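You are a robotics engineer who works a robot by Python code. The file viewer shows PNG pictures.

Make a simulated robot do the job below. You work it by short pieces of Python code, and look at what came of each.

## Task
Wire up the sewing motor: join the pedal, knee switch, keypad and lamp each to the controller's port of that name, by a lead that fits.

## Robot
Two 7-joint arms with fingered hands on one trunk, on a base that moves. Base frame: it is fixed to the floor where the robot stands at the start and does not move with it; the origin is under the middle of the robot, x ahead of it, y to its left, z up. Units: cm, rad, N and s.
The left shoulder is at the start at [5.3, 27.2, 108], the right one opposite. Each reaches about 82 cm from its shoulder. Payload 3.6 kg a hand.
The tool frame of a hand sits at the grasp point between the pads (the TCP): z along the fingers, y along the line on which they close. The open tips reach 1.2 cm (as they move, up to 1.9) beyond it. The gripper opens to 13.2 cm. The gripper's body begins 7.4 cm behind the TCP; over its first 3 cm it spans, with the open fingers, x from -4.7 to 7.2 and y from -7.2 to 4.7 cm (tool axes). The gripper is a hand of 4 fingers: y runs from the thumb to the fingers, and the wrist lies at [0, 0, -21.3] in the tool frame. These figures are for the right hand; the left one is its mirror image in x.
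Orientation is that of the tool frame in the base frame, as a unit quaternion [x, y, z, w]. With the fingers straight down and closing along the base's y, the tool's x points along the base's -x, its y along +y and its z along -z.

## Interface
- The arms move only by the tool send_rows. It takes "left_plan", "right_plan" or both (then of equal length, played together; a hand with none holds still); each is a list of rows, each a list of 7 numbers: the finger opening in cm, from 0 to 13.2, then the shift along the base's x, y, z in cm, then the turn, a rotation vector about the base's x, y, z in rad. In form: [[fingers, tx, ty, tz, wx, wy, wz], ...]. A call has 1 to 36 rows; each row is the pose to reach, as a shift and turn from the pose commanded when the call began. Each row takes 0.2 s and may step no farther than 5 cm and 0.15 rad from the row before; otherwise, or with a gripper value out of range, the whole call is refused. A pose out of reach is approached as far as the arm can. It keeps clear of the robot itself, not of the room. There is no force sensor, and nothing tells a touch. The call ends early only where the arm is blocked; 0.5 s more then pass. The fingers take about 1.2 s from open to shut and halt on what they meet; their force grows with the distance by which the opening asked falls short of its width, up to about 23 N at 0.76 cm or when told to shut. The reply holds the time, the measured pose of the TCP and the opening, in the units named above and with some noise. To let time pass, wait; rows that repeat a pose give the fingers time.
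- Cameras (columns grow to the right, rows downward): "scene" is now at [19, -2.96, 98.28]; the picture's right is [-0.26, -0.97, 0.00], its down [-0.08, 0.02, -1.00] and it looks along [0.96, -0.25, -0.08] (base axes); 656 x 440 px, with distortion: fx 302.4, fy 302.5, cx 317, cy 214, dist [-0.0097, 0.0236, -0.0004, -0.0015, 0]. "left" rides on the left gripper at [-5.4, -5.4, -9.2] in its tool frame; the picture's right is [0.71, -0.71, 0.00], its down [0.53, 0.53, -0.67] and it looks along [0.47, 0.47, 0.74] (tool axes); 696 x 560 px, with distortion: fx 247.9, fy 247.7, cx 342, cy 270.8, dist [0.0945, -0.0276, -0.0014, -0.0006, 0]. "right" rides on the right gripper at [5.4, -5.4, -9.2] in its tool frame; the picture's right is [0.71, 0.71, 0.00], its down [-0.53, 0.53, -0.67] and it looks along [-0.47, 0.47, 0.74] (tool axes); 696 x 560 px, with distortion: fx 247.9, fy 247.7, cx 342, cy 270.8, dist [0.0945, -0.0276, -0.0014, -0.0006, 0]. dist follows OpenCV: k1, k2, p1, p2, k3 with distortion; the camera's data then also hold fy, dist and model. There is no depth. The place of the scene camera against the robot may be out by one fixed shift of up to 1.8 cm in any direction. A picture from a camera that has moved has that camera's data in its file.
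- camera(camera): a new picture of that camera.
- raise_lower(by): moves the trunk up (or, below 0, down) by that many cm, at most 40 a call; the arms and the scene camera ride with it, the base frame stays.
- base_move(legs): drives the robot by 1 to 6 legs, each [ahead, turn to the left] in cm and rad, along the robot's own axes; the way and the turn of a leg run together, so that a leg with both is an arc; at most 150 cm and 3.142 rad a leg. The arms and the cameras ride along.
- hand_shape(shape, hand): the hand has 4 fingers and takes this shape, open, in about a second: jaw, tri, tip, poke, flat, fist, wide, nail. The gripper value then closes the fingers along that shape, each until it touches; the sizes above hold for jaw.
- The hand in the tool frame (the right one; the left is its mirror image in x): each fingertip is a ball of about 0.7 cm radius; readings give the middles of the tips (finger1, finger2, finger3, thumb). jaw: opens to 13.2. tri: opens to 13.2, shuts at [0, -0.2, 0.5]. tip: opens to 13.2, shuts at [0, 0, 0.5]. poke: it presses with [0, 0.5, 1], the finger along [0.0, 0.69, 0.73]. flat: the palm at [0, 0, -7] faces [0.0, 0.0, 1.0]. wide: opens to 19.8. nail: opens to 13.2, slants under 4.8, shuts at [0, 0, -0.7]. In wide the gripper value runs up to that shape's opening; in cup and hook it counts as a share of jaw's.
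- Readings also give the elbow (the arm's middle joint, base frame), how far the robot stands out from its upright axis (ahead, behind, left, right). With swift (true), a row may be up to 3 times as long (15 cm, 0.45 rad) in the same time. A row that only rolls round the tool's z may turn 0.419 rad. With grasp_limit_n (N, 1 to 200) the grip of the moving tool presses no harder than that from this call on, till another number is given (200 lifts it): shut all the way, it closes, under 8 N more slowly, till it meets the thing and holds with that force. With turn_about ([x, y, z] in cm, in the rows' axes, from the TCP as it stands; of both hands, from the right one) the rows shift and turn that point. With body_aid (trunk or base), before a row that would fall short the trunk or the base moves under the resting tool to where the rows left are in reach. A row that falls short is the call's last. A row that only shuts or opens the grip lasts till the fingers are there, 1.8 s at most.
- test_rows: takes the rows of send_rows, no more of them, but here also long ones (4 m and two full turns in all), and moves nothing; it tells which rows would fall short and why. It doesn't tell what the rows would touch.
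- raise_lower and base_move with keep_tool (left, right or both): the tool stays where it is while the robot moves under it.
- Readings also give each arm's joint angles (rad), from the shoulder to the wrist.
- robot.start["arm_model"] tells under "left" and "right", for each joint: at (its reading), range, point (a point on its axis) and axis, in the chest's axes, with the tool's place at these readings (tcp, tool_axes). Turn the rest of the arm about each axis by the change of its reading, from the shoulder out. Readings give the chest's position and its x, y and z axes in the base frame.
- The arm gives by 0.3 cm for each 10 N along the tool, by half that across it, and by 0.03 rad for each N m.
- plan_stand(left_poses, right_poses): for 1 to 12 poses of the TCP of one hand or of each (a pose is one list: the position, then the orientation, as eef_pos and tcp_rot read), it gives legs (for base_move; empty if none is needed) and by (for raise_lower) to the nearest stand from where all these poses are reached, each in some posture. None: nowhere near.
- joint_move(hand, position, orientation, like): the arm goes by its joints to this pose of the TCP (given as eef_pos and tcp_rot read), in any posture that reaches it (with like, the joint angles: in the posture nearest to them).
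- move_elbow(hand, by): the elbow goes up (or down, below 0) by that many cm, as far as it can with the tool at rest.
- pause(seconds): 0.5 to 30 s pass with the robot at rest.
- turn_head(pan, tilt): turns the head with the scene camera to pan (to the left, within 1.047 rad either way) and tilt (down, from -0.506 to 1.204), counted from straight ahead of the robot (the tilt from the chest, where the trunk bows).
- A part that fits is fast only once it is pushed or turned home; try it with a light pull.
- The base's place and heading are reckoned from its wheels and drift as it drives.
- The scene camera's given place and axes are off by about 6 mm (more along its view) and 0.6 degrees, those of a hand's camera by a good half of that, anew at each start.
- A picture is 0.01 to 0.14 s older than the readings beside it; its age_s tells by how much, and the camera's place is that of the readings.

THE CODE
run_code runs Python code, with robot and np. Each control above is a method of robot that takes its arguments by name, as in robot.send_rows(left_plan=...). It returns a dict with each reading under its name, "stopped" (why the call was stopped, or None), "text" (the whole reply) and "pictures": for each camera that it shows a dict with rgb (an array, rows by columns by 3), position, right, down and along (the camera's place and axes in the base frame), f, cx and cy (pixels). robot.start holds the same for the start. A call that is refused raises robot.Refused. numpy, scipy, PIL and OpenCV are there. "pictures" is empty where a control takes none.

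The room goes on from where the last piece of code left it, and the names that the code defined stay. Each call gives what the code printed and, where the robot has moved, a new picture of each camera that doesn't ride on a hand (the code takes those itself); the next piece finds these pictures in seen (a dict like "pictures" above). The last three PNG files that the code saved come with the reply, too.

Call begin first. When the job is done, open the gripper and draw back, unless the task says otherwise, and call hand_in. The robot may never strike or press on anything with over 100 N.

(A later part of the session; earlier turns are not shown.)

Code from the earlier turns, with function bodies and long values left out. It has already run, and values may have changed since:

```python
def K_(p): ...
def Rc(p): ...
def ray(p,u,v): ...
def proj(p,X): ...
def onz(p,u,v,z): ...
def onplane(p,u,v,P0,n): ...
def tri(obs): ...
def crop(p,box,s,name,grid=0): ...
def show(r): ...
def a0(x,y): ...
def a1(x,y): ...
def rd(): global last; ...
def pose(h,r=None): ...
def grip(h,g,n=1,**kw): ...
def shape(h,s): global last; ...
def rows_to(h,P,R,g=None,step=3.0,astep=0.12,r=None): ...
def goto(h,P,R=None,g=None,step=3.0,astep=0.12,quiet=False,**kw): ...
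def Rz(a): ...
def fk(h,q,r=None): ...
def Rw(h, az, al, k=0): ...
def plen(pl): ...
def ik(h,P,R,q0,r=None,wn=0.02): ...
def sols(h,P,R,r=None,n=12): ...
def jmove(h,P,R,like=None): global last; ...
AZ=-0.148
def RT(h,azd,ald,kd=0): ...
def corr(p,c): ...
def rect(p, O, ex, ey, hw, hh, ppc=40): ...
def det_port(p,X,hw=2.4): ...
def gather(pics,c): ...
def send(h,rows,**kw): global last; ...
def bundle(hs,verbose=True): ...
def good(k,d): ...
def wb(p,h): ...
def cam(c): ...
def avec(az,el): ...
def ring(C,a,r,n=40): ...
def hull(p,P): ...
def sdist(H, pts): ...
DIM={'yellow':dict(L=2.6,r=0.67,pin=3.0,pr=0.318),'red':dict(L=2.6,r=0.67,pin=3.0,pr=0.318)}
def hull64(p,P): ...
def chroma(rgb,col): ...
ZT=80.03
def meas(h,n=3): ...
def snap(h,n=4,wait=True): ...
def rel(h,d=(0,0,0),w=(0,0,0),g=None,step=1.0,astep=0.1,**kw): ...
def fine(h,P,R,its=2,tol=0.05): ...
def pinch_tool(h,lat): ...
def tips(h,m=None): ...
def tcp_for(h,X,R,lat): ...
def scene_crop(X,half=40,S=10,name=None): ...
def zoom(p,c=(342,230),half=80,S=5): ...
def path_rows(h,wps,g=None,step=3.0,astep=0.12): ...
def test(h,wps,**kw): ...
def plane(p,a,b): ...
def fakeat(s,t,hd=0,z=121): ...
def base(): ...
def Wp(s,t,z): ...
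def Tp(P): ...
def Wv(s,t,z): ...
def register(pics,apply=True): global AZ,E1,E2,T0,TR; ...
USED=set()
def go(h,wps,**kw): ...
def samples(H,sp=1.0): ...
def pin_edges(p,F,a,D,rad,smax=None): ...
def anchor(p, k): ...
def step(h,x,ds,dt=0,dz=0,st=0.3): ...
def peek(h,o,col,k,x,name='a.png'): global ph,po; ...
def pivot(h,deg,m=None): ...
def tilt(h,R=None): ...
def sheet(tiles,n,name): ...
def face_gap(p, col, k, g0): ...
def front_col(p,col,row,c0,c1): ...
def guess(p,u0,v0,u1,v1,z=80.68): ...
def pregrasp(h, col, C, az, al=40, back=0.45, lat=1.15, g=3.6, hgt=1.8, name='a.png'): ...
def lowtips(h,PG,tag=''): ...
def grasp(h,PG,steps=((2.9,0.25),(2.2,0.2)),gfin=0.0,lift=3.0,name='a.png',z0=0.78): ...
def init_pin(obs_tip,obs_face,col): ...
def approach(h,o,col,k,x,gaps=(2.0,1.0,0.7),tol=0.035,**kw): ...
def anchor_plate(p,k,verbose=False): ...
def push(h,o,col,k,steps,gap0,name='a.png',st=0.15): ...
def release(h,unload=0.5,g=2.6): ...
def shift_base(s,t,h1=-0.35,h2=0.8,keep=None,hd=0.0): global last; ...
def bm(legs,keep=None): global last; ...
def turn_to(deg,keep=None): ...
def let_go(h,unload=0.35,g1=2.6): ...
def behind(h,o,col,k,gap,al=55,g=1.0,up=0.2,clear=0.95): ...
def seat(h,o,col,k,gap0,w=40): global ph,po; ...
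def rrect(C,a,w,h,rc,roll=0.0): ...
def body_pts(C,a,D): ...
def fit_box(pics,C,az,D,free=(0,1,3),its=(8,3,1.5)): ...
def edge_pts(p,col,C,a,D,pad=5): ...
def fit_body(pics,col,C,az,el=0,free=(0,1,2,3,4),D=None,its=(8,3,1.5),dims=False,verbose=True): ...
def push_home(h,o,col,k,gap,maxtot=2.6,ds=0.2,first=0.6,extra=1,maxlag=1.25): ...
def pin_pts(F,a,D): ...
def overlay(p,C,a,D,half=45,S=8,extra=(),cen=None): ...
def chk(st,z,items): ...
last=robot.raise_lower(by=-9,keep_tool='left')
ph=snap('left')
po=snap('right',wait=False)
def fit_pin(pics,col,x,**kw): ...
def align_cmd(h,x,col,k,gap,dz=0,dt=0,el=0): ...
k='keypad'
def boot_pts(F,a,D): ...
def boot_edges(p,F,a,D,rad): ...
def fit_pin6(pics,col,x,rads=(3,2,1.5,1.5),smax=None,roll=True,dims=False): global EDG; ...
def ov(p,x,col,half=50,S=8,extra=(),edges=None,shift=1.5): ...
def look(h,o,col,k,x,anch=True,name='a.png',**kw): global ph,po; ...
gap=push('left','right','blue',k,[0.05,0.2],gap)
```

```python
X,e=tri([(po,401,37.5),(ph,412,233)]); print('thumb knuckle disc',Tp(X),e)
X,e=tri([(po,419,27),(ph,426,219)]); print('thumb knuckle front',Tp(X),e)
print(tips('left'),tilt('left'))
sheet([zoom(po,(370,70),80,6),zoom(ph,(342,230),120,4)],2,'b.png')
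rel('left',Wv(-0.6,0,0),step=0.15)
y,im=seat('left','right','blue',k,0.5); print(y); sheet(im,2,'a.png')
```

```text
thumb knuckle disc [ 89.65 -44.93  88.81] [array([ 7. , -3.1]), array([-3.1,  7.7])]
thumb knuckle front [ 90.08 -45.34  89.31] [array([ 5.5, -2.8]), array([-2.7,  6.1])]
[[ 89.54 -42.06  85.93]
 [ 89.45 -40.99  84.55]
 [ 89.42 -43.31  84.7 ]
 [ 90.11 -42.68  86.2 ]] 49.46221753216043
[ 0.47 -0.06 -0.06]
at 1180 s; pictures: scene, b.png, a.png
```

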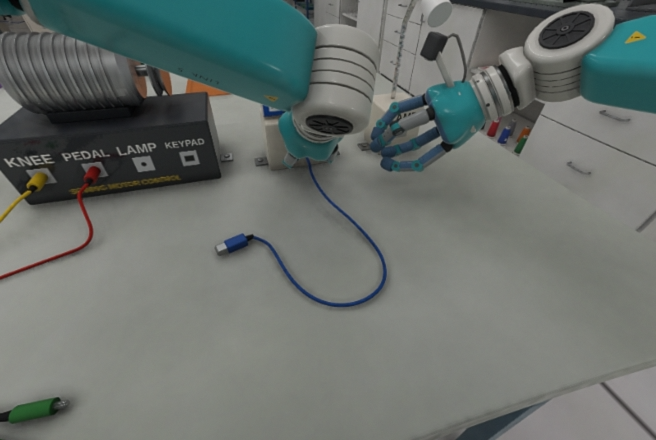

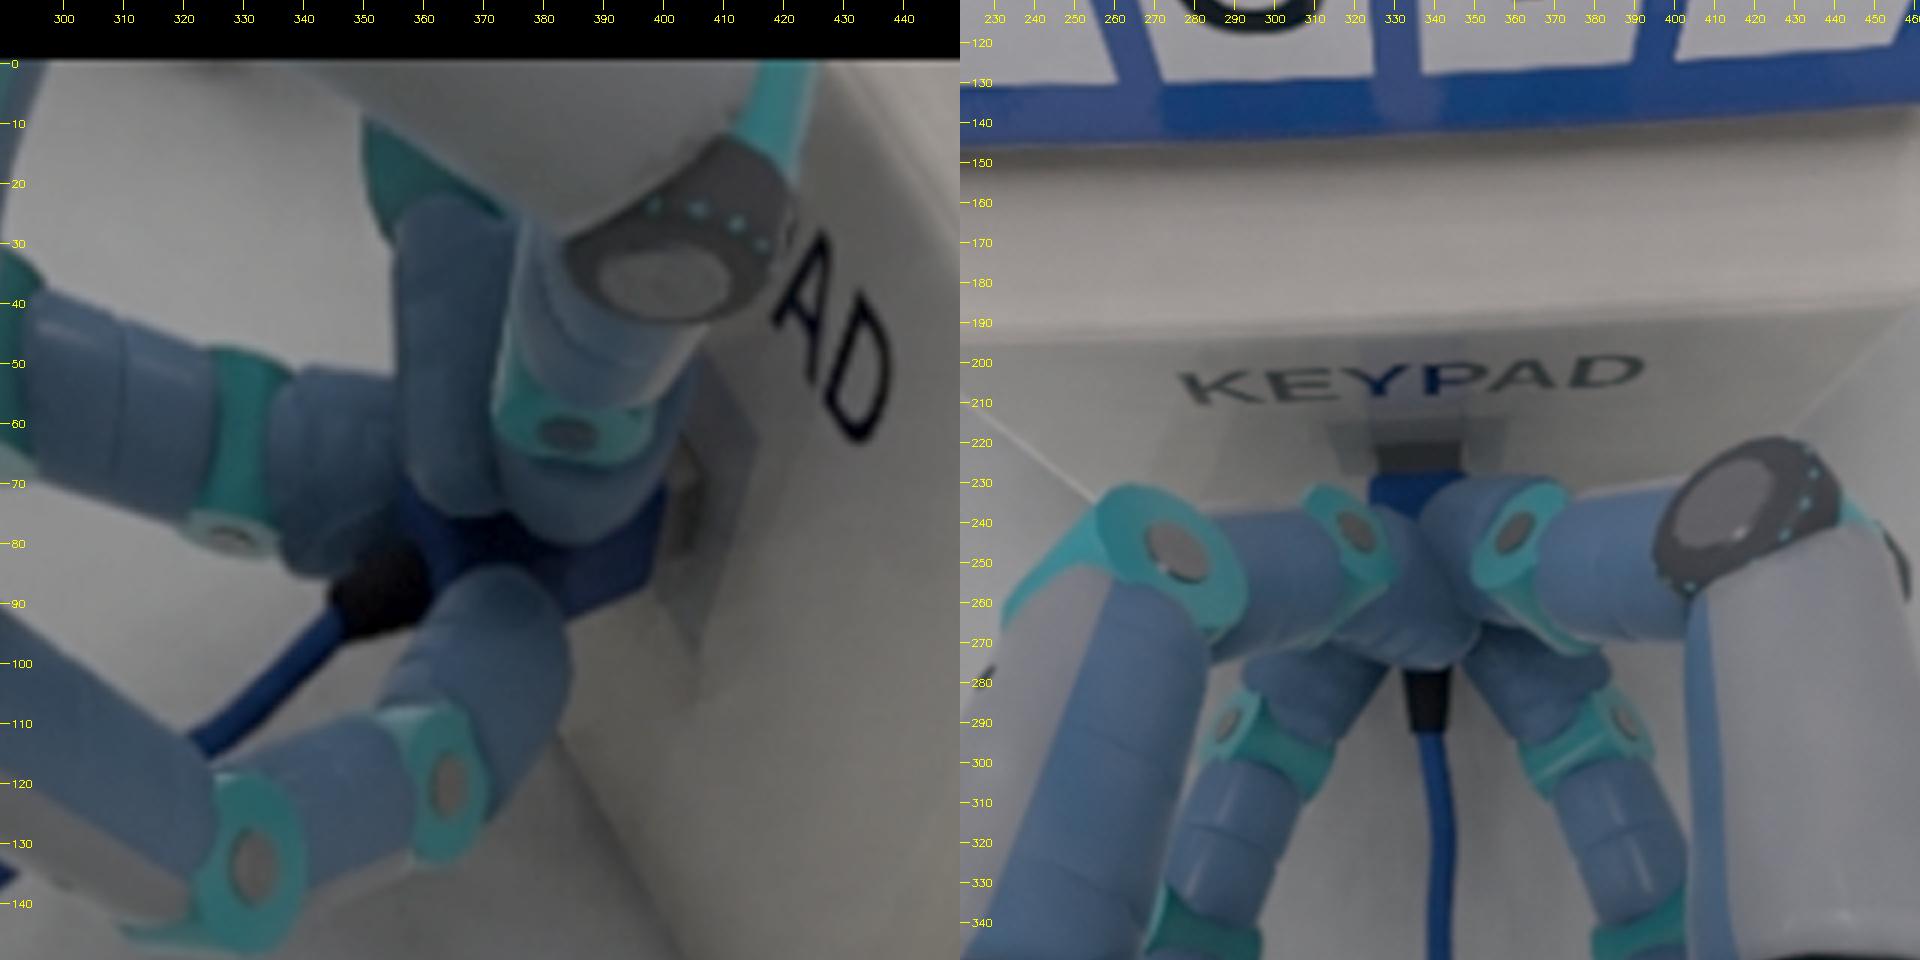

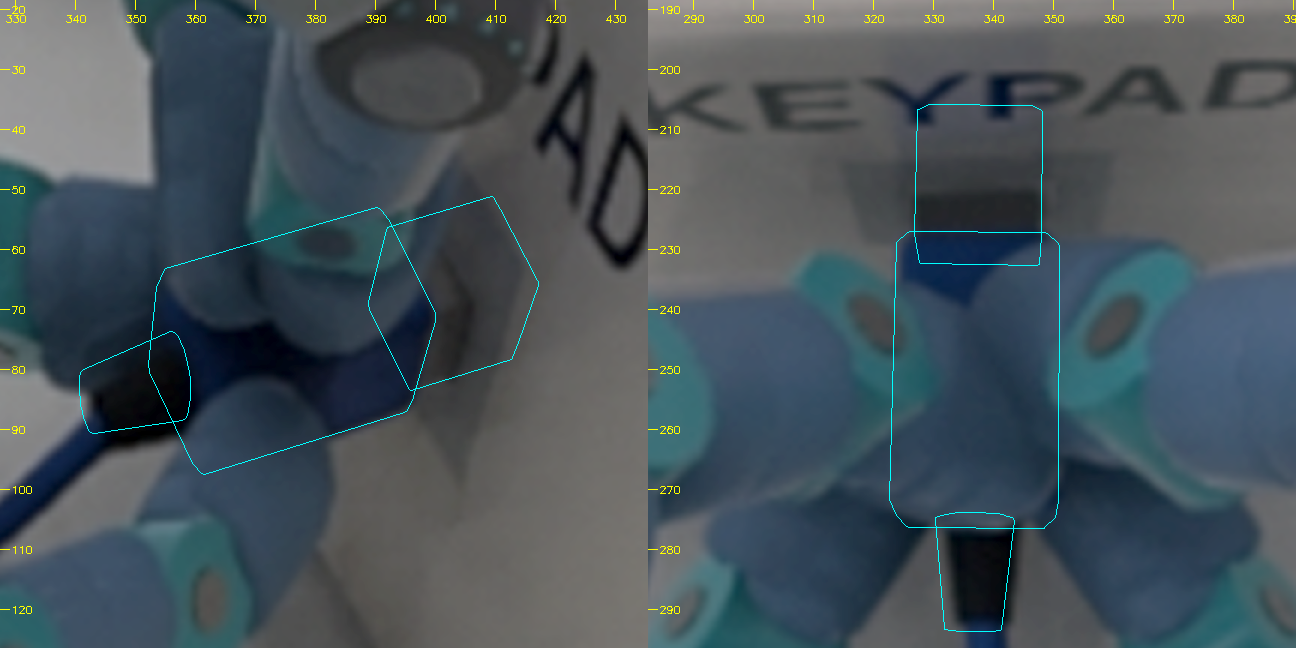

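```python
rel('left',Wv(0,-0.12,-0.15),step=0.1)
let_go('left',0.15,g1=2.9)
y,im=seat('left','right','blue',k,0.5,w=10); print(y); sheet(im,2,'b.png')
```

```text
[ 0.33 -0.02  0.02]
at 1186 s; pictures: scene, b.png
```

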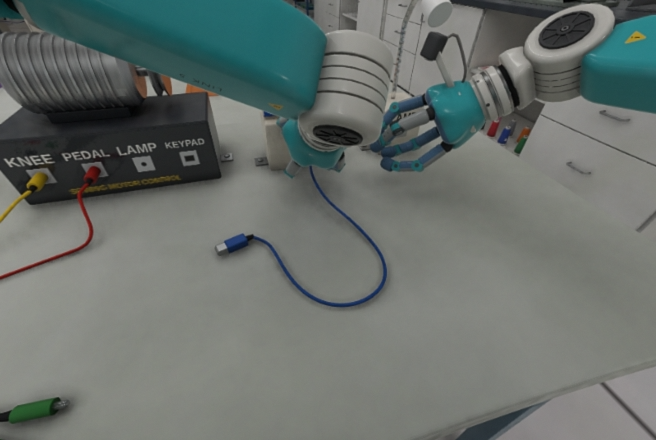

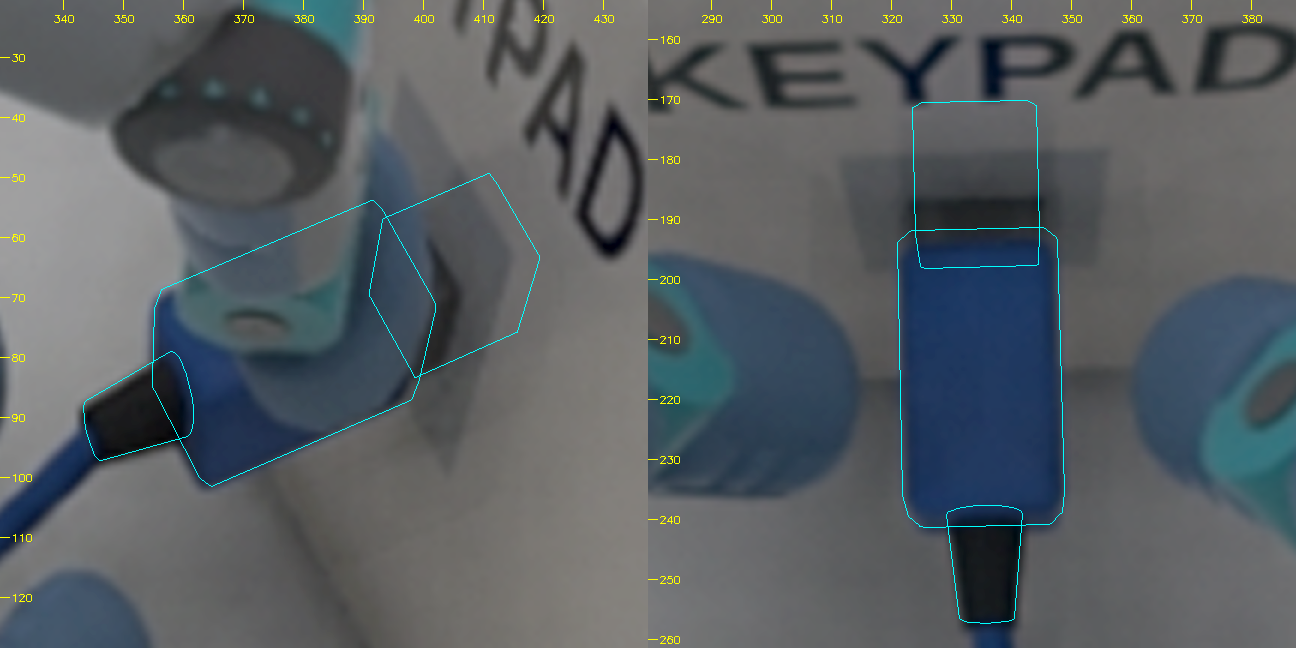

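```python
gap=behind('left','right','blue',k,0.38)
gap=push_home('left','right','blue',k,gap,maxtot=1.7,maxlag=1.0)
```

```text
left at [ 88.16 -42.    85.51] err 0.19 0.008 q [1.426, 0.075, -1.812, 1.119, -2.567, 1.307, 1.264]
  offset [ 0.03 -0.09  0.07] anchor [-0.05 -0.07 -0.03]
  offset [ 0.12 -0.06 -0.01] anchor [0.06 0.06 0.04]
[[ 89.06 -41.39  85.92]
 [ 88.2  -41.23  84.49]
 [ 88.05 -43.16  84.56]
 [ 89.12 -42.89  85.88]] [-1.12 -0.02  0.48 -0.05  1.26  0.61  1.33 -0.09  0.43 -0.06 -1.09  0.54]
gap [ 0.5  -0.01 -0.  ]
sent 0.6 hand [ 0.39  0.   -0.11] gap 0.49 tilt [0.2 0.8]
sent 0.8 hand [ 0.36 -0.11  0.14] gap 0.49 tilt [1.2 1. ]
sent 1.0 hand [ 0.4  -0.11  0.11] gap 0.47 tilt [1.4 1.6]
sent 1.2 hand [ 0.36 -0.23 -0.16] gap 0.46 tilt [1.7 2.2]
sent 1.4 hand [ 0.38 -0.25 -0.12] gap 0.42 tilt [1.9 2. ]
lag large
at 1203 s; pictures: scene, a.png
```

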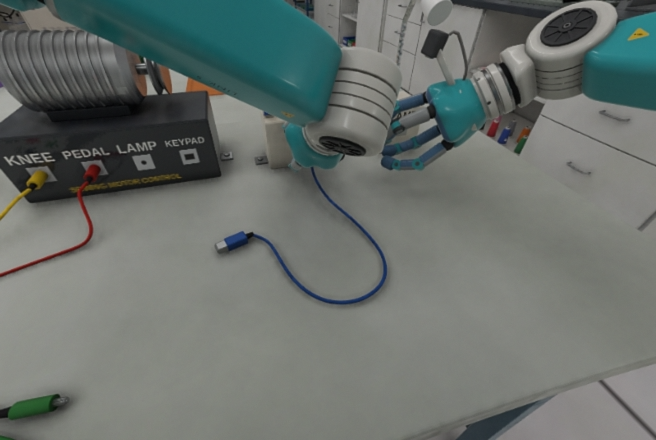

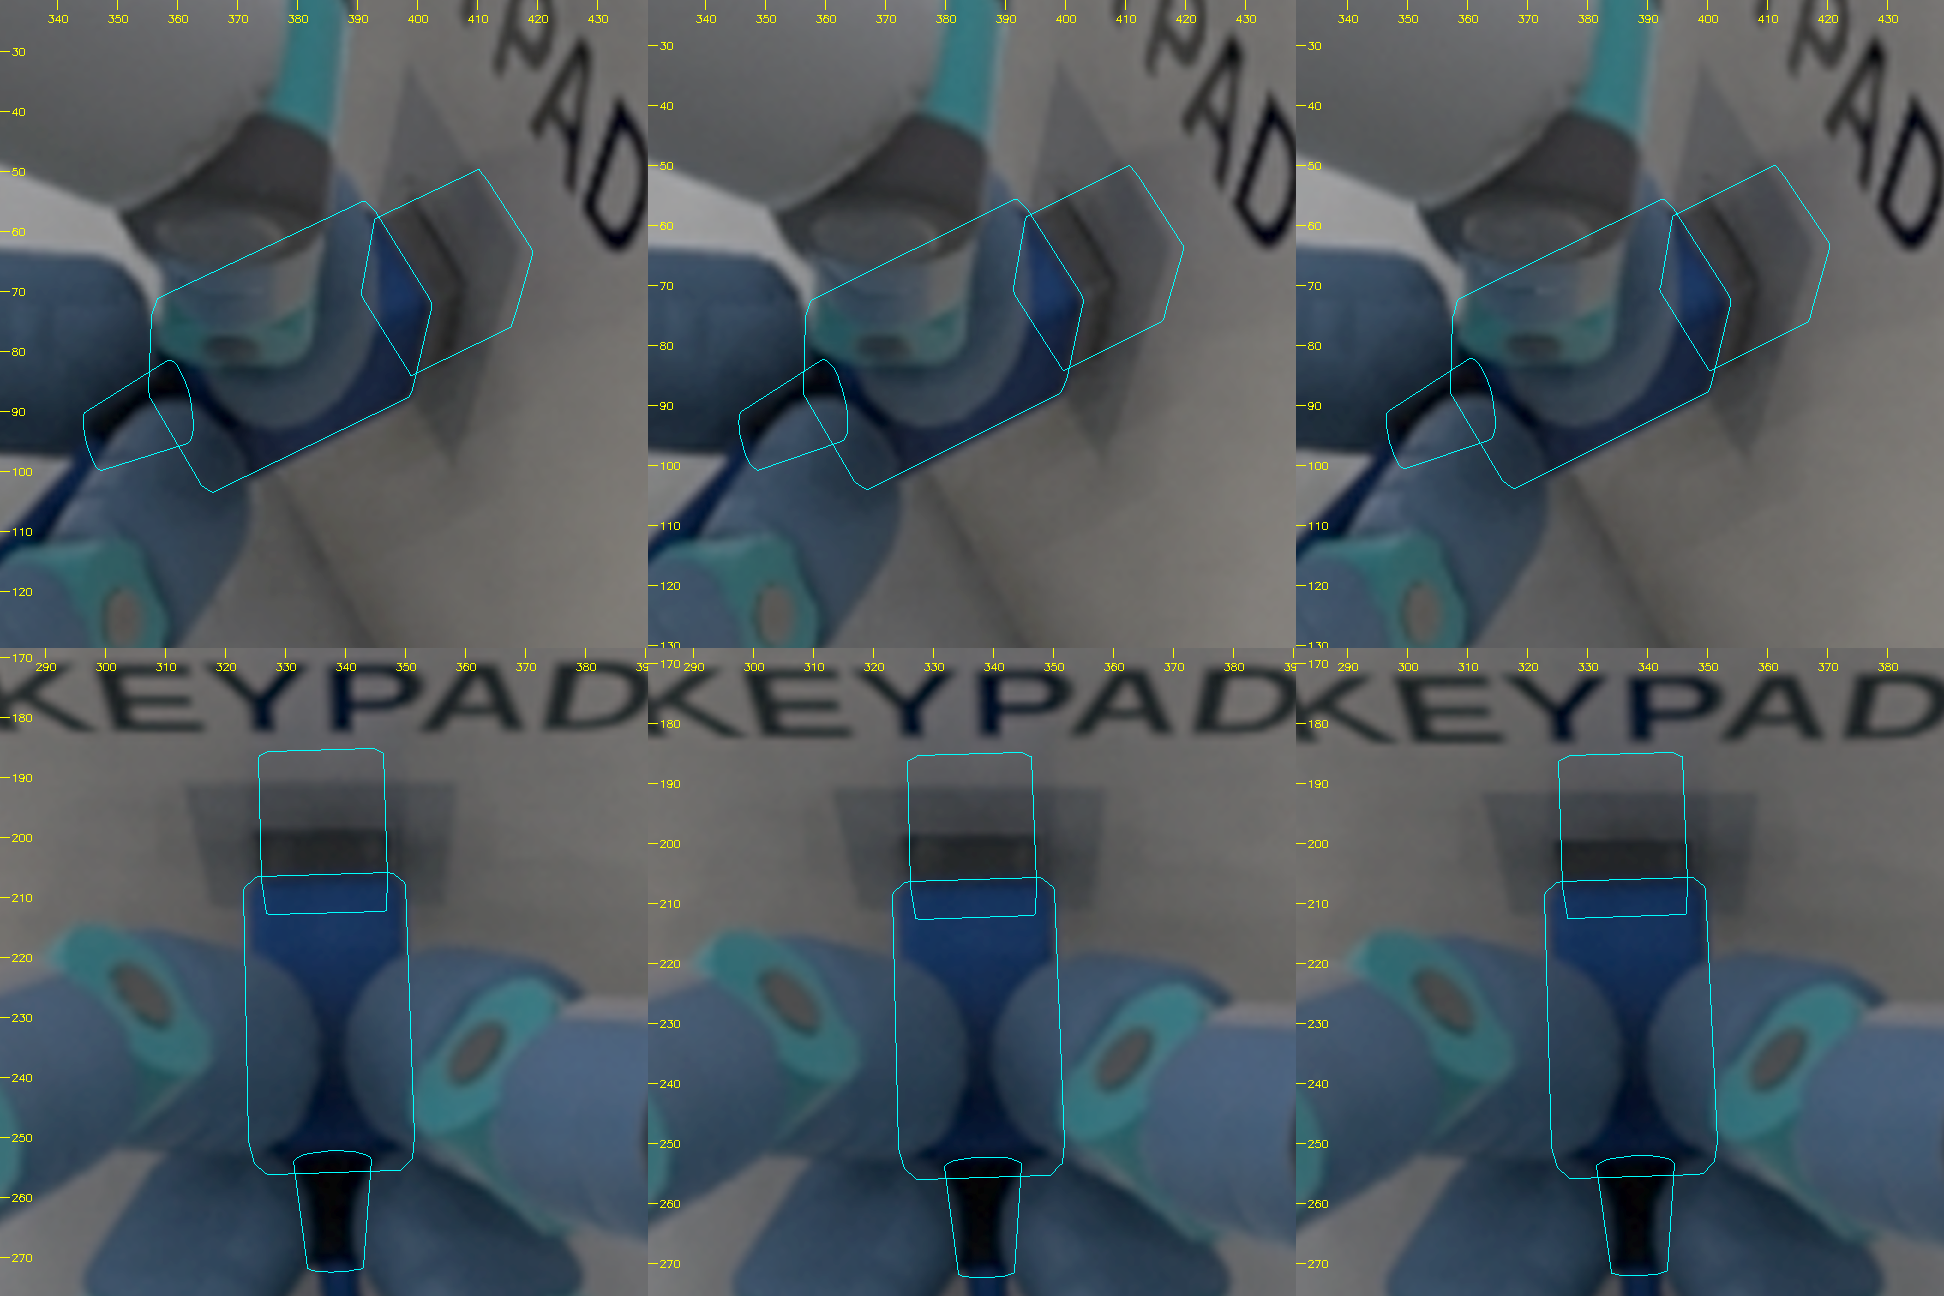

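```python
ims=[]
for dt,dz in ((0.12,0.08),(0.12,0.08),(0.1,0.08)):
    rel('left',Wv(0,dt,dz),step=0.1)
    y,im=seat('left','right','blue',k,gap,w=10); gap=y[0]; ims.append(im); print(round(gap,2),np.degrees(y[1:]).round(1),Tp(meas('left',1)[0]))
sheet([im[j] for j in range(2) for im in ims],3,'a.png')
```

```text
0.03 [0.6 0.9] [ 89.   -42.36  85.61]
0.04 [ 0.2 -0.2] [ 89.01 -42.33  85.64]
0.02 [-0.4 -2.5] [ 89.03 -42.1   85.62]
at 1209 s; pictures: scene, a.png
```

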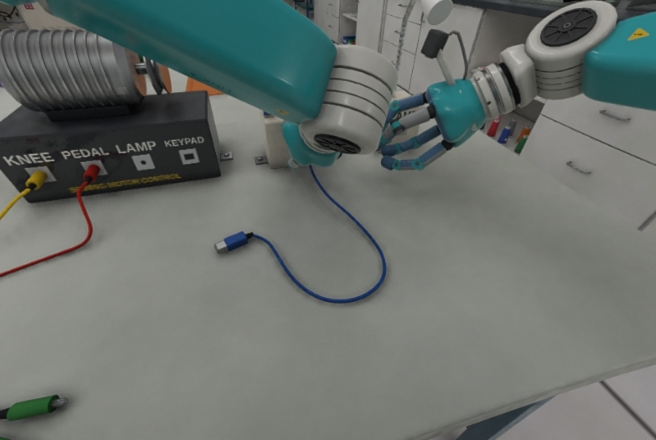

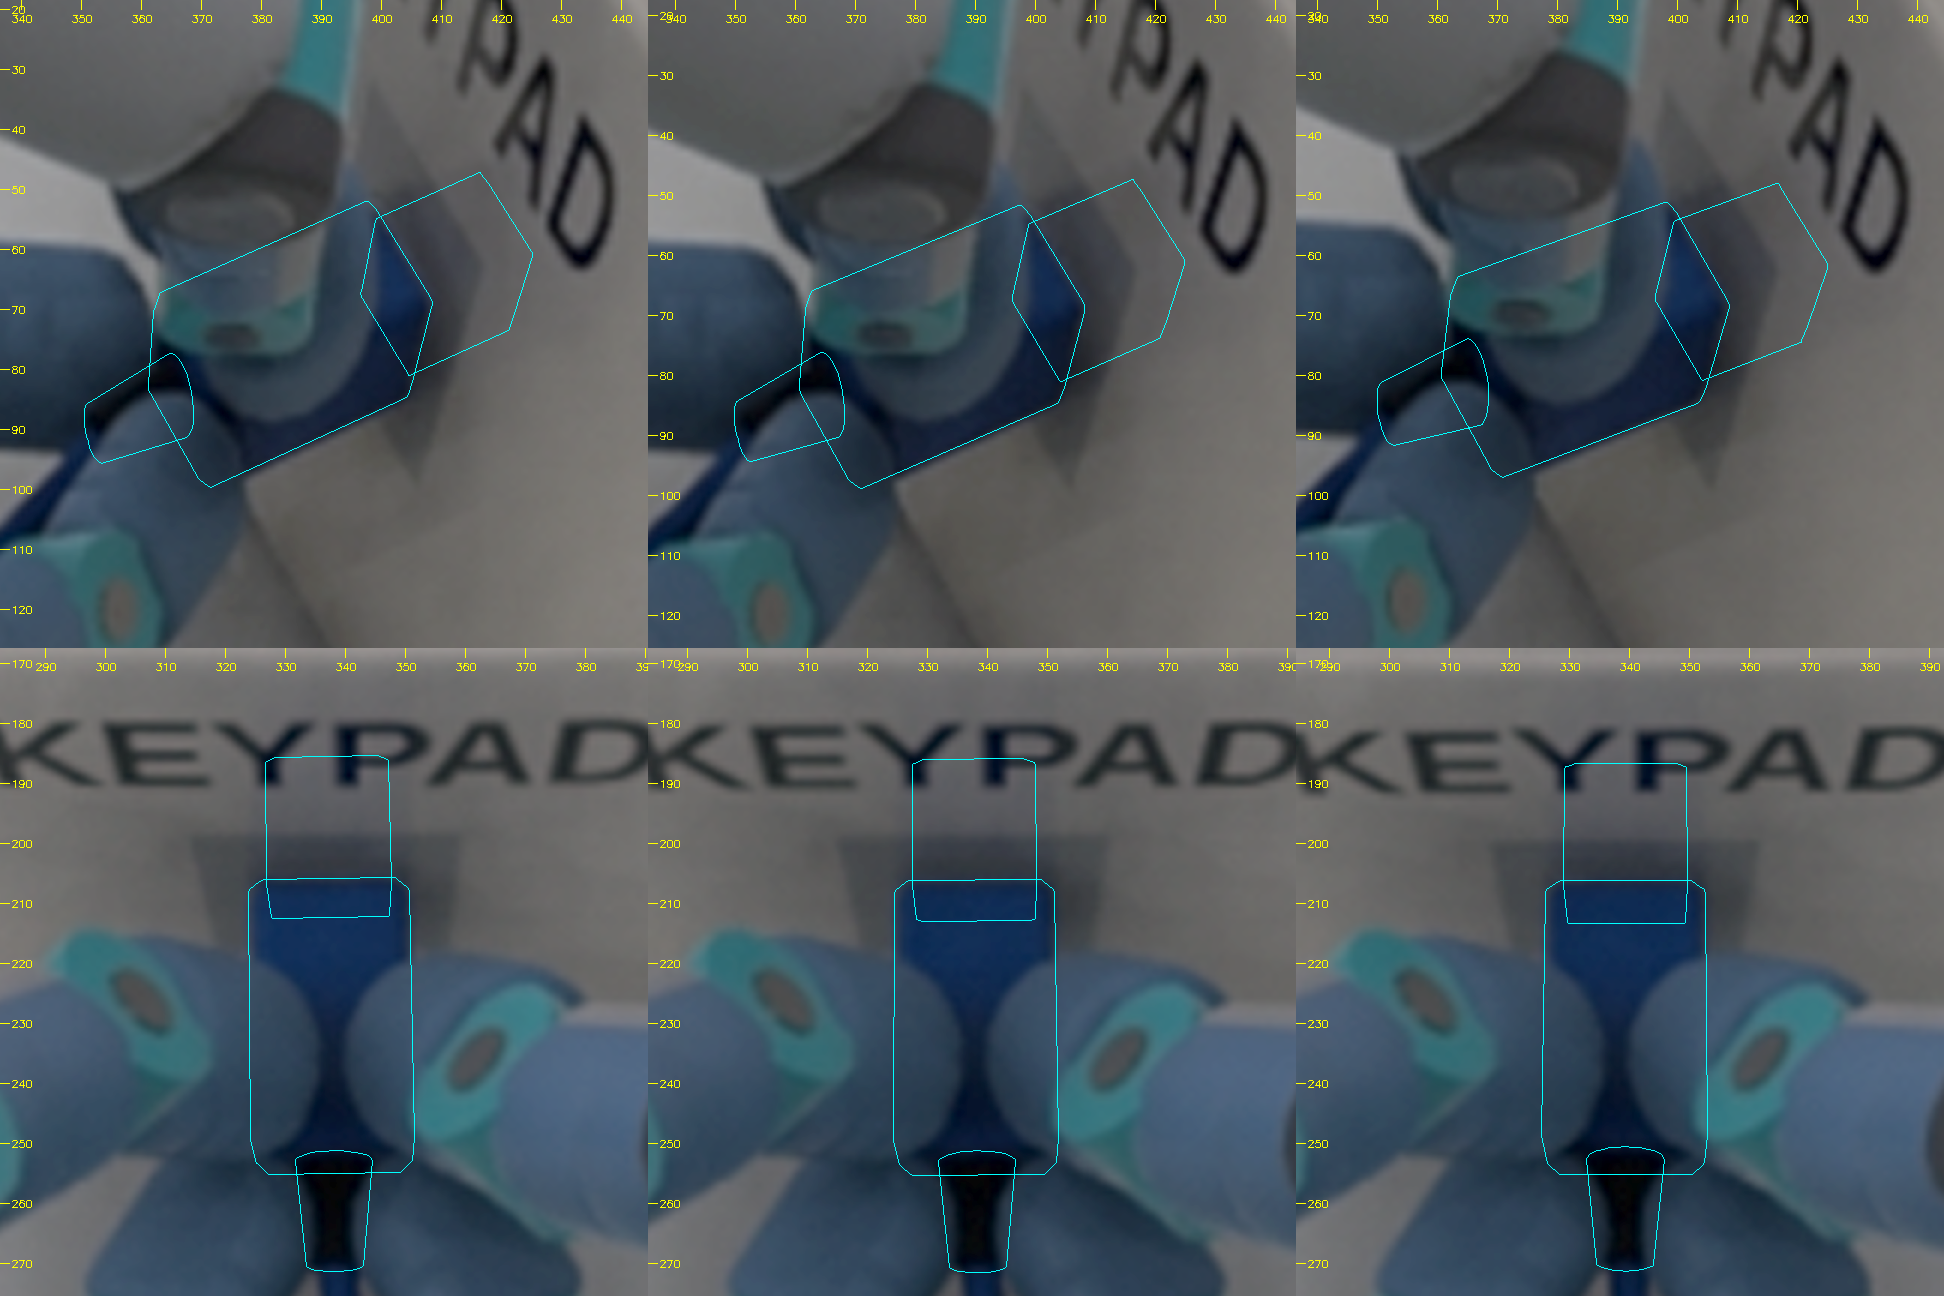

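```python
rel('left',Wv(0.15,-0.1,-0.1),step=0.1)
y,im=seat('left','right','blue',k,0,w=10); print(y)
rel('left',Wv(-1.2,-0.15,-0.1),step=0.3); rel('left',Wv(-1.2,0,0.3),g=3.4,step=0.4)
y,im=seat('left','right','blue',k,0,w=10); print(y); sheet(im,2,'a.png')
```

```text
[ 0.02 -0.01 -0.03]
[ 0.01 -0.03 -0.03]
at 1213 s; pictures: scene, a.png
```

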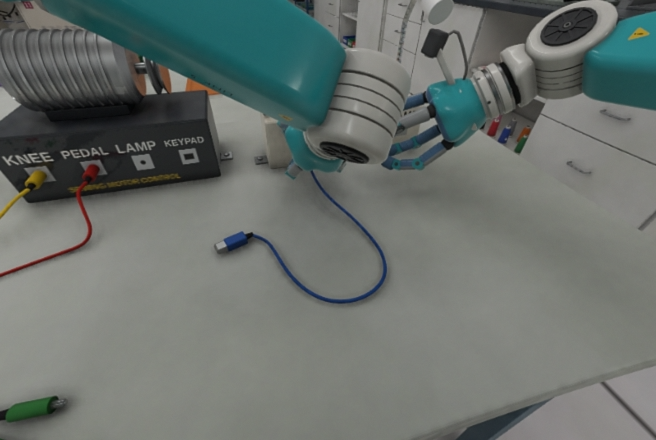

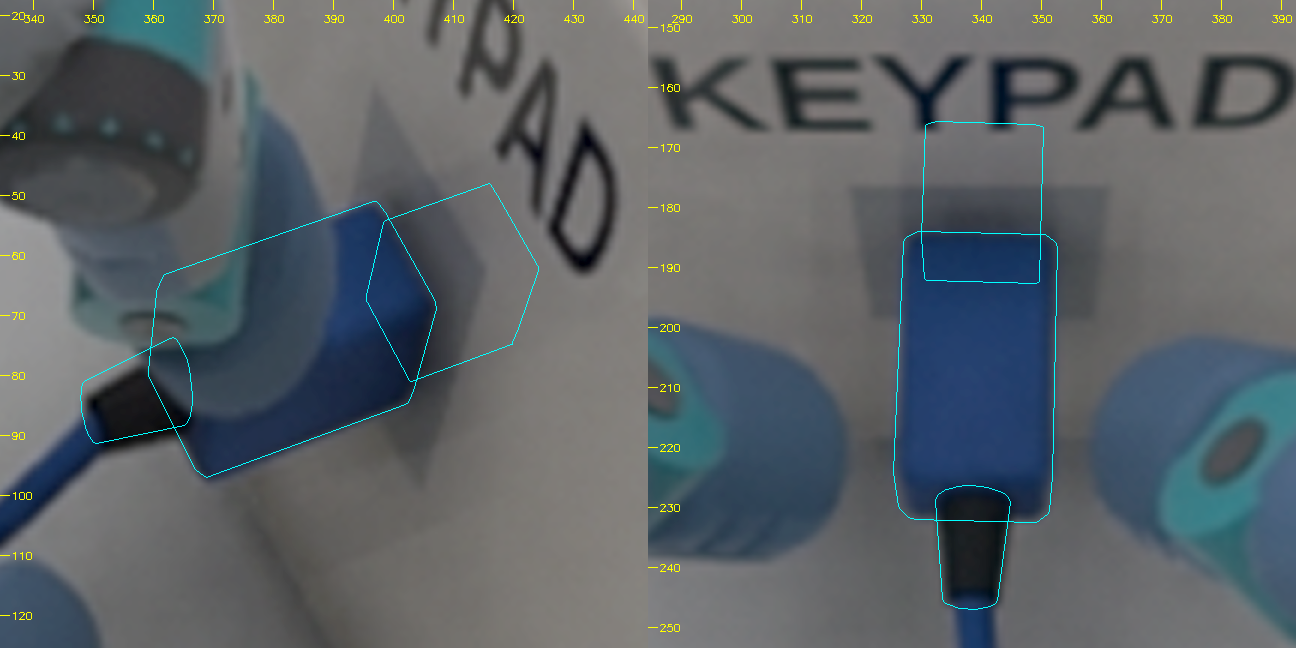

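```python
USED.add('keypad')
rel('left',Wv(-1.5,0,5))
go('left',[(Wp(80,-35,98),RT('left',-15,50)),(Wp(80,-10,98),RT('left',-55,50))],step=2.5)
go('right',[(Wp(78,-50,93),RT('right',70,48))],step=2)
p=cam('scene'); C,az=guess(p,244,239,227,245,z=80.9); print(Tp(C),np.degrees(az-AZ))
for st in ((30.5,-28,-15),(31,-29.5,5)):
    print(st); chk(st,119,[('right',tuple(Tp(C).round(1)+[0,0,1]),Rw('right',az,np.radians(42))),('right',(89,-24.8,85.5),RT('right',0,48)),('right',(88,-24.8,85.5),RT('right',0,55)),('left',(83.5,-14,87.5),RT('left',-65,54))])
```

```text
left at [80.15 -9.96 97.98] err 0.15 0.002 q [1.457, 1.689, -1.925, 2.299, -2.594, 0.199, 0.201]
right at [ 78.14 -49.95  93.05] err 0.16 0.007 q [0.88, 0.714, -0.822, 1.504, -1.442, 1.038, -1.641]
[ 75.13 -29.92  80.9 ] 103.48688662779992
(30.5, -28, -15)
   right (np.float64(75.1), np.float64(-29.9), np.float64(81.9)) [([1.15, 0.12, -1.3, 0.85, -1.17, 1.06, -2.21], 0.53, [56.0, -59.0, 107.0])]
   right (89, -24.8, 85.5) [([1.39, -0.31, -1.64, 0.6, 0.65, -0.85, -2.48], 0.09, [55.0, -45.0, 110.0]), ([1.47, -0.32, -1.82, 0.6, -2.33, 0.8, 0.74], 0.08, [55.0, -44.0, 112.0])]
   right (88, -24.8, 85.5) [([1.48, -0.29, -1.91, 0.77, -2.53, 0.87, 1.03], 0.11, [56.0, -45.0, 112.0]), ([0.89, -0.4, -0.8, 0.76, 2.76, 0.94, 0.31], 0.0, [50.0, -45.0, 101.0])]
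   left (83.5, -14, 87.5) [([0.11, 0.71, -0.15, 1.86, 1.25, -0.99, 1.72], 0.66, [52.0, 16.0, 96.0]), ([0.29, 1.1, -0.61, 1.87, 1.46, -0.54, 1.86], 0.65, [56.0, 22.0, 105.0])]
(31, -29.5, 5)
   right (np.float64(75.1), np.float64(-29.9), np.float64(81.9)) [([0.94, 0.64, -1.25, 1.47, -1.39, 0.83, -1.8], 1.04, [64.0, -67.0, 106.0]), ([0.78, 0.56, -0.98, 1.47, 1.55, -1.03, 1.36], 0.96, [61.0, -67.0, 101.0])]
   right (89, -24.8, 85.5) [([1.37, 0.19, -1.7, 1.25, 0.55, -1.19, -2.08], 0.59, [67.0, -50.0, 113.0]), ([1.53, 0.15, -1.93, 1.25, -2.42, 1.08, 1.23], 0.44, [68.0, -48.0, 117.0])]
   right (88, -24.8, 85.5) [([1.31, 0.18, -1.7, 1.31, 0.37, -1.29, -1.99], 0.58, [67.0, -50.0, 111.0]), ([1.01, 0.16, -1.3, 1.31, 0.04, -1.36, -2.34], 0.56, [64.0, -52.0, 103.0])]
   left (83.5, -14, 87.5) [([0.82, 0.79, -1.03, 1.49, -1.39, 0.61, -1.58], 1.02, [53.0, 18.0, 106.0]), ([0.58, 0.55, -0.55, 1.48, 1.39, -0.97, 1.56], 0.95, [50.0, 14.0, 98.0])]
at 1220 s; pictures: scene
```

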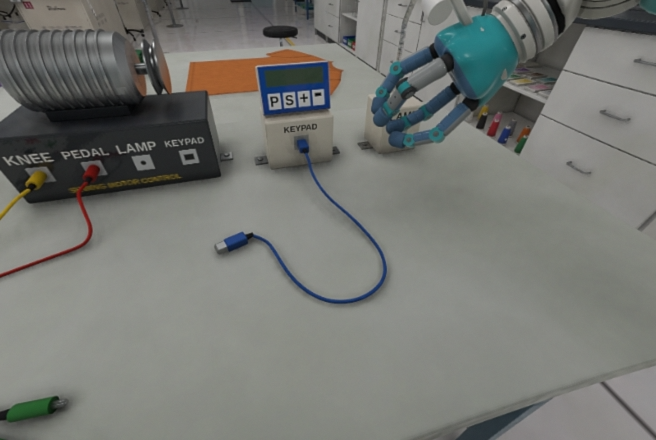

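```python
turn_to(5,keep='both'); print(last['left_joint angles'],last['right_joint angles'])
pl=snap('left',2); pr=snap('right',2,wait=False); register([pl,pr])
Rk=Rw('right',az,np.radians(42)); Pk=tcp_for('right',C+[0,0,0.2],Rk,1.25)
go('right',[(Pk+[0,0,8],Rk)],g=3.9,step=2)
pr=snap('right'); register([pl,pr]); print(proj(pr,C))
sheet([zoom(pr,proj(pr,C),80,6)],1,'a.png')
```

```text
base [ 31.21 -29.68] 5.8 None [] L [79.89 -9.9  98.  ] R [ 77.94 -49.67  93.12]
[1.794, 1.084, -2.173, 1.92, -2.3, -0.056, 0.077] [0.476, 1.204, -0.642, 1.967, -1.489, 0.778, -1.375]
register 2 ports ['cL', 'lamp'] shift [0.079, -0.148] turn -0.0017 rms 0.54
register 2 ports ['cL', 'lamp'] shift [0.001, 0.001] turn -0.0 rms 0.54
right at [ 74.75 -29.22  90.15] err 0.21 0.003 q [0.897, 0.646, -0.951, 1.655, -1.56, 1.091, -1.578]
register 3 ports ['cKP', 'cL'] shift [-0.033, -0.061] turn 0.0003 rms 0.67
register 3 ports ['cKP', 'cL'] shift [-0.001, -0.0] turn 0.0002 rms 0.7
[344.93 267.05]
at 1228 s; pictures: scene, a.png
```

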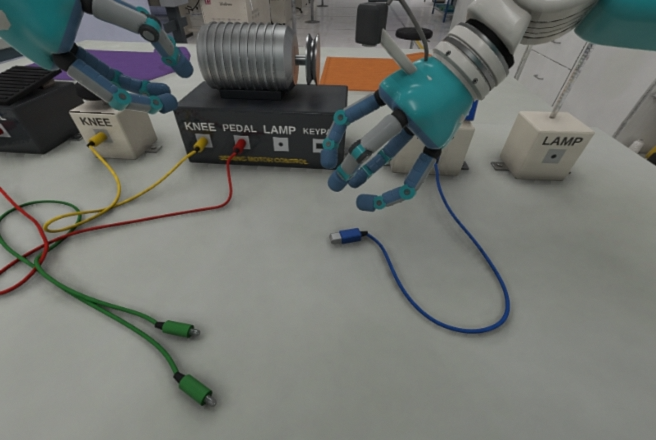

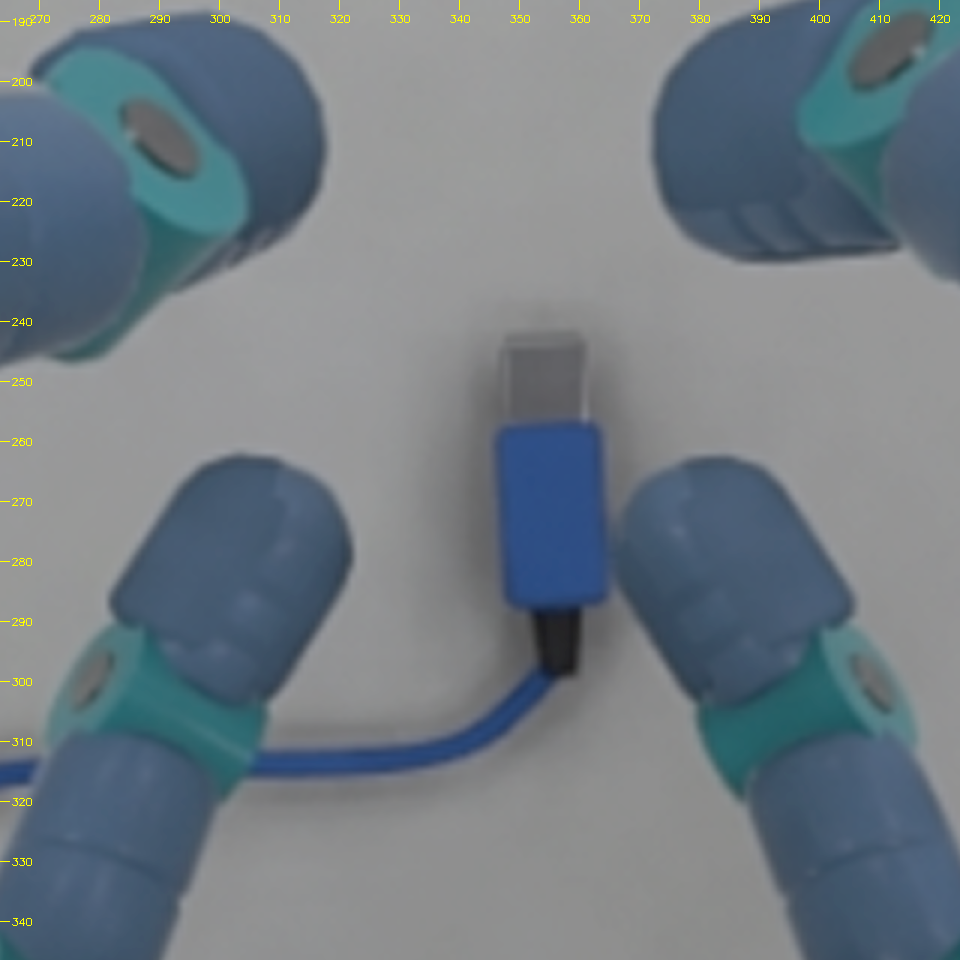

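```python
DIM['blue']['roll']=0.0
C,az=guess(pr,356,287,354.5,257,z=81.0); x=fit_body([pr],'blue',np.r_[C[:2],ZT+0.55],az,free=(0,1,3))
PG=pregrasp('right','blue',x[:3],x[3],al=42,back=0.75,lat=1.25,g=3.9)
```

```text
fit [76.058, -29.962, 80.58] az 107.69 el 0.0 L,r [2.6, 0.55] rms 0.34 [148]
right at [ 76.18 -29.66  84.34] err 0.29 0.005 q [0.859, 0.567, -0.977, 1.433, -1.51, 1.096, -1.845]
fine right residual [ 0.06  0.11 -0.08] [0.003, 0.004, -0.0]
fit [76.015, -29.834, 80.58] az 106.97 el 0.0 L,r [2.6, 0.55] rms 0.34 [261]
fine right residual [ 0.04 -0.02  0.01] [-0.008, 0.004, -0.002]
fit [76.053, -29.909, 80.58] az 107.13 el 0.0 L,r [2.6, 0.55] rms 0.38 [264]
low tips: along -0.87 lateral 0.0 z [2.14 2.12] q [0.84, 0.569, -0.981, 1.442, -1.52, 1.072, -1.848]
at 1239 s; pictures: scene, a.png
```

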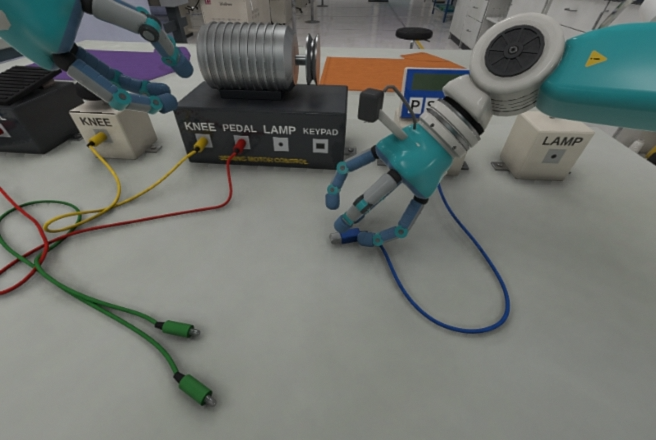

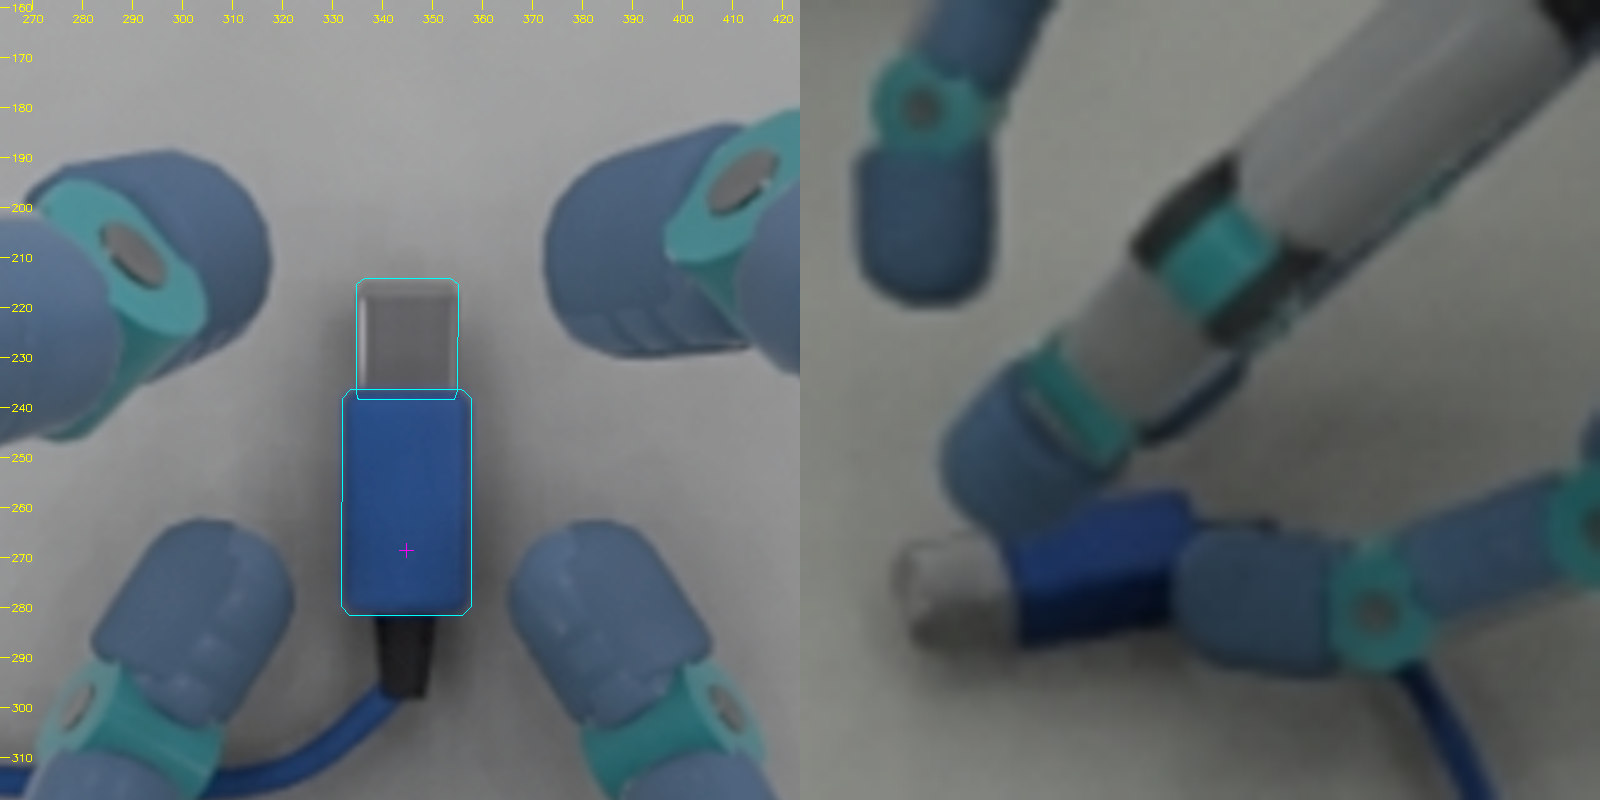

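```python
grasp('right',PG,steps=((3.2,0.22),(2.6,0.15),(1.7,0.03)),gfin=0.9,z0=0.85)
```

```text
down low tips: along -1.16 lateral 0.01 z [0.96 0.94] half span 1.88 gap 3.83 [ 2.61 -0.02  0.52  0.05  2.66  0.46 -2.59 -0.02  0.49 -0.04 -2.57  0.51]
3.2 low tips: along -0.99 lateral 0.06 z [0.77 0.8 ] half span 1.63 gap 3.17 [ 2.08 -0.03  0.41 -0.04  2.36  0.58 -2.29  0.01  0.58  0.05 -2.13  0.52]
2.6 low tips: along -0.74 lateral -0.02 z [0.71 0.7 ] half span 1.44 gap 2.58 [ 1.81 -0.03  0.49 -0.02  2.02  0.56 -2.06 -0.01  0.54 -0.03 -1.94  0.49]
1.7 low tips: along -0.64 lateral -0.05 z [1.01 1.12] half span 1.12 gap 2.2 [ 0.32  0.01 -0.28 -0.03  1.62  0.38 -1.56 -0.01  0.3   0.03 -0.76  0.04]
shut low tips: along -0.64 lateral -0.05 z [1.01 1.12] half span 1.12 gap 2.15 [ 0.24  0.01 -0.32 -0.03  1.62  0.38 -1.56 -0.01  0.3  -0.01 -0.66 -0.02]
lifted low tips: along -0.8 lateral -0.09 z [4.09 4.19] half span 1.12 gap 2.15 [ 0.24  0.01 -0.32 -0.03  1.62  0.38 -1.56 -0.01  0.3  -0.01 -0.66 -0.02]
at 1257 s; pictures: scene, a.png
```

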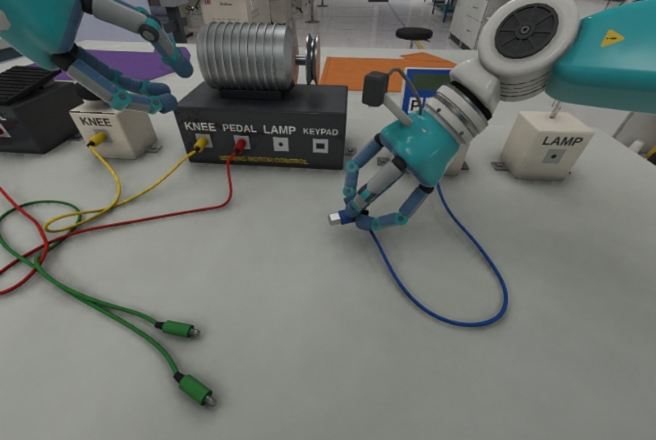

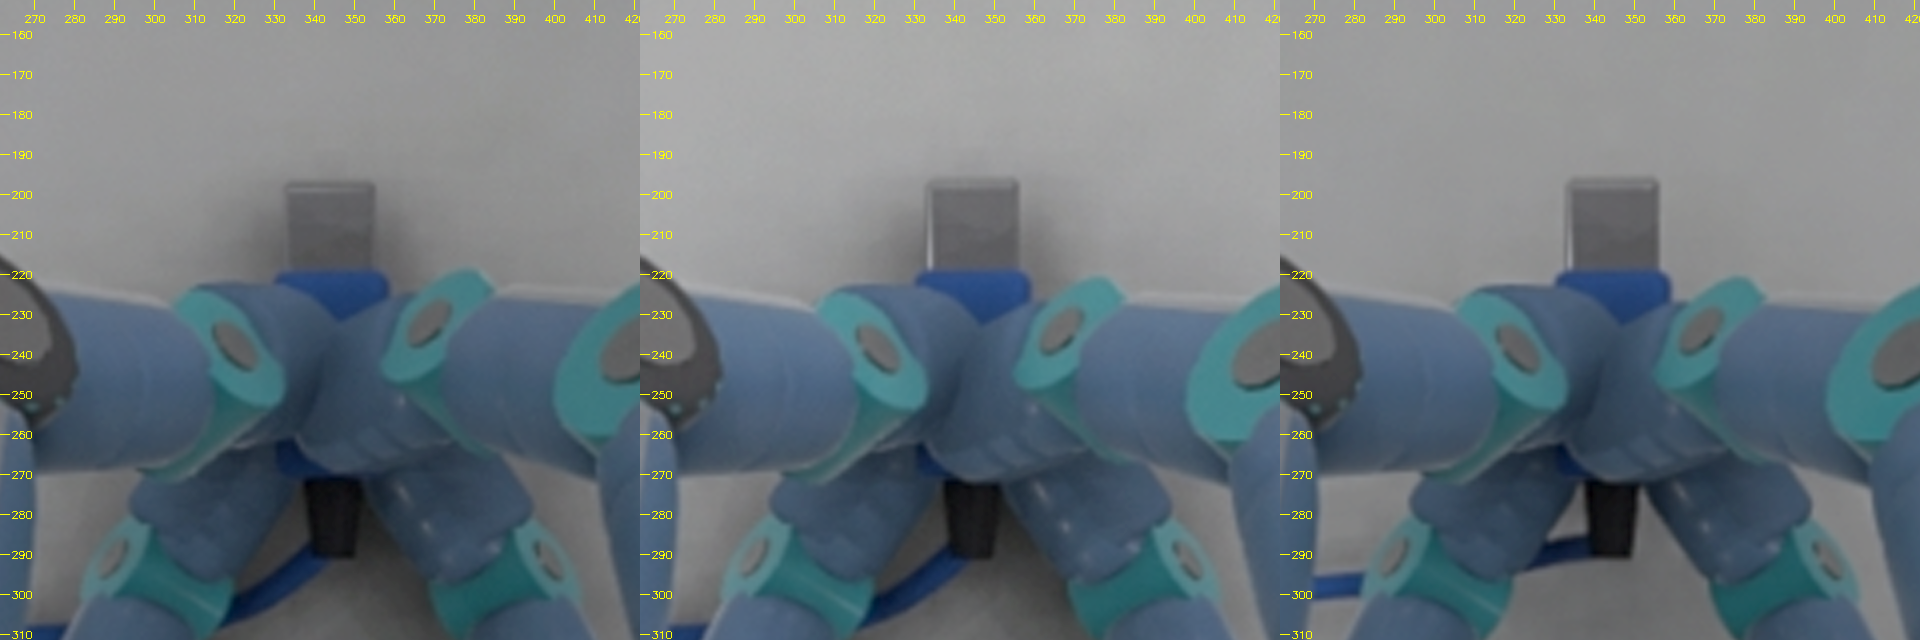

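```python
wps=[(Wp(78,-28,87.5),RT('right',60,42)),(Wp(81,-25.5,87),RT('right',15,43)),(Wp(85.5,-24.8,86),RT('right',0,44))]
test('right',wps,step=1.0,astep=0.08)
go('right',wps,step=1.0,astep=0.08)
last=robot.move_elbow(hand='left',by=-12); print(last['left_joint angles'],Tp(last['left_elbow']))
go('left',[(Wp(82,-12,92),RT('left',-62,52)),(Wp(83.5,-14.3,87.6),RT('left',-65,55))],g=2.6,step=1.5)
k='cKP'
ph=snap('right'); po=snap('left',wait=False)
register([ph,po])
X=pose('right')[0]+Wv(2.0,0,-1.3)
sheet([zoom(po,proj(po,X),66,7),zoom(ph,proj(ph,X),66,7)],2,'a.png'); sheet([po['rgb'],ph['rgb']],2,'b.png')
```

```text
26 rows: every row is in reach
right fingertips at the last pose, as now bent (base frame): [[79.9, -39.4, 86.2], [79.3, -40.3, 84.8], [79.7, -38.1, 85.0], [80.5, -38.8, 86.3]]
right at [ 85.34 -24.88  86.06] err 0.18 0.002 q [1.072, 0.201, -1.267, 1.405, -2.861, 1.447, 0.759]
[1.772, 1.093, -2.143, 1.92, -2.59, -0.042, 0.356] [ 54.27  19.09 130.58]
left at [ 83.61 -14.29  87.68] err 0.14 0.008 q [1.463, 0.782, -2.059, 1.468, -2.464, -0.312, 0.037]
register 4 ports ['cKP', 'cL'] shift [-0.009, 0.151] turn -0.0011 rms 0.7
register 4 ports ['cKP', 'cL'] shift [0.001, 0.002] turn 0.0004 rms 0.65
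at 1272 s; pictures: scene, a.png, b.png
```

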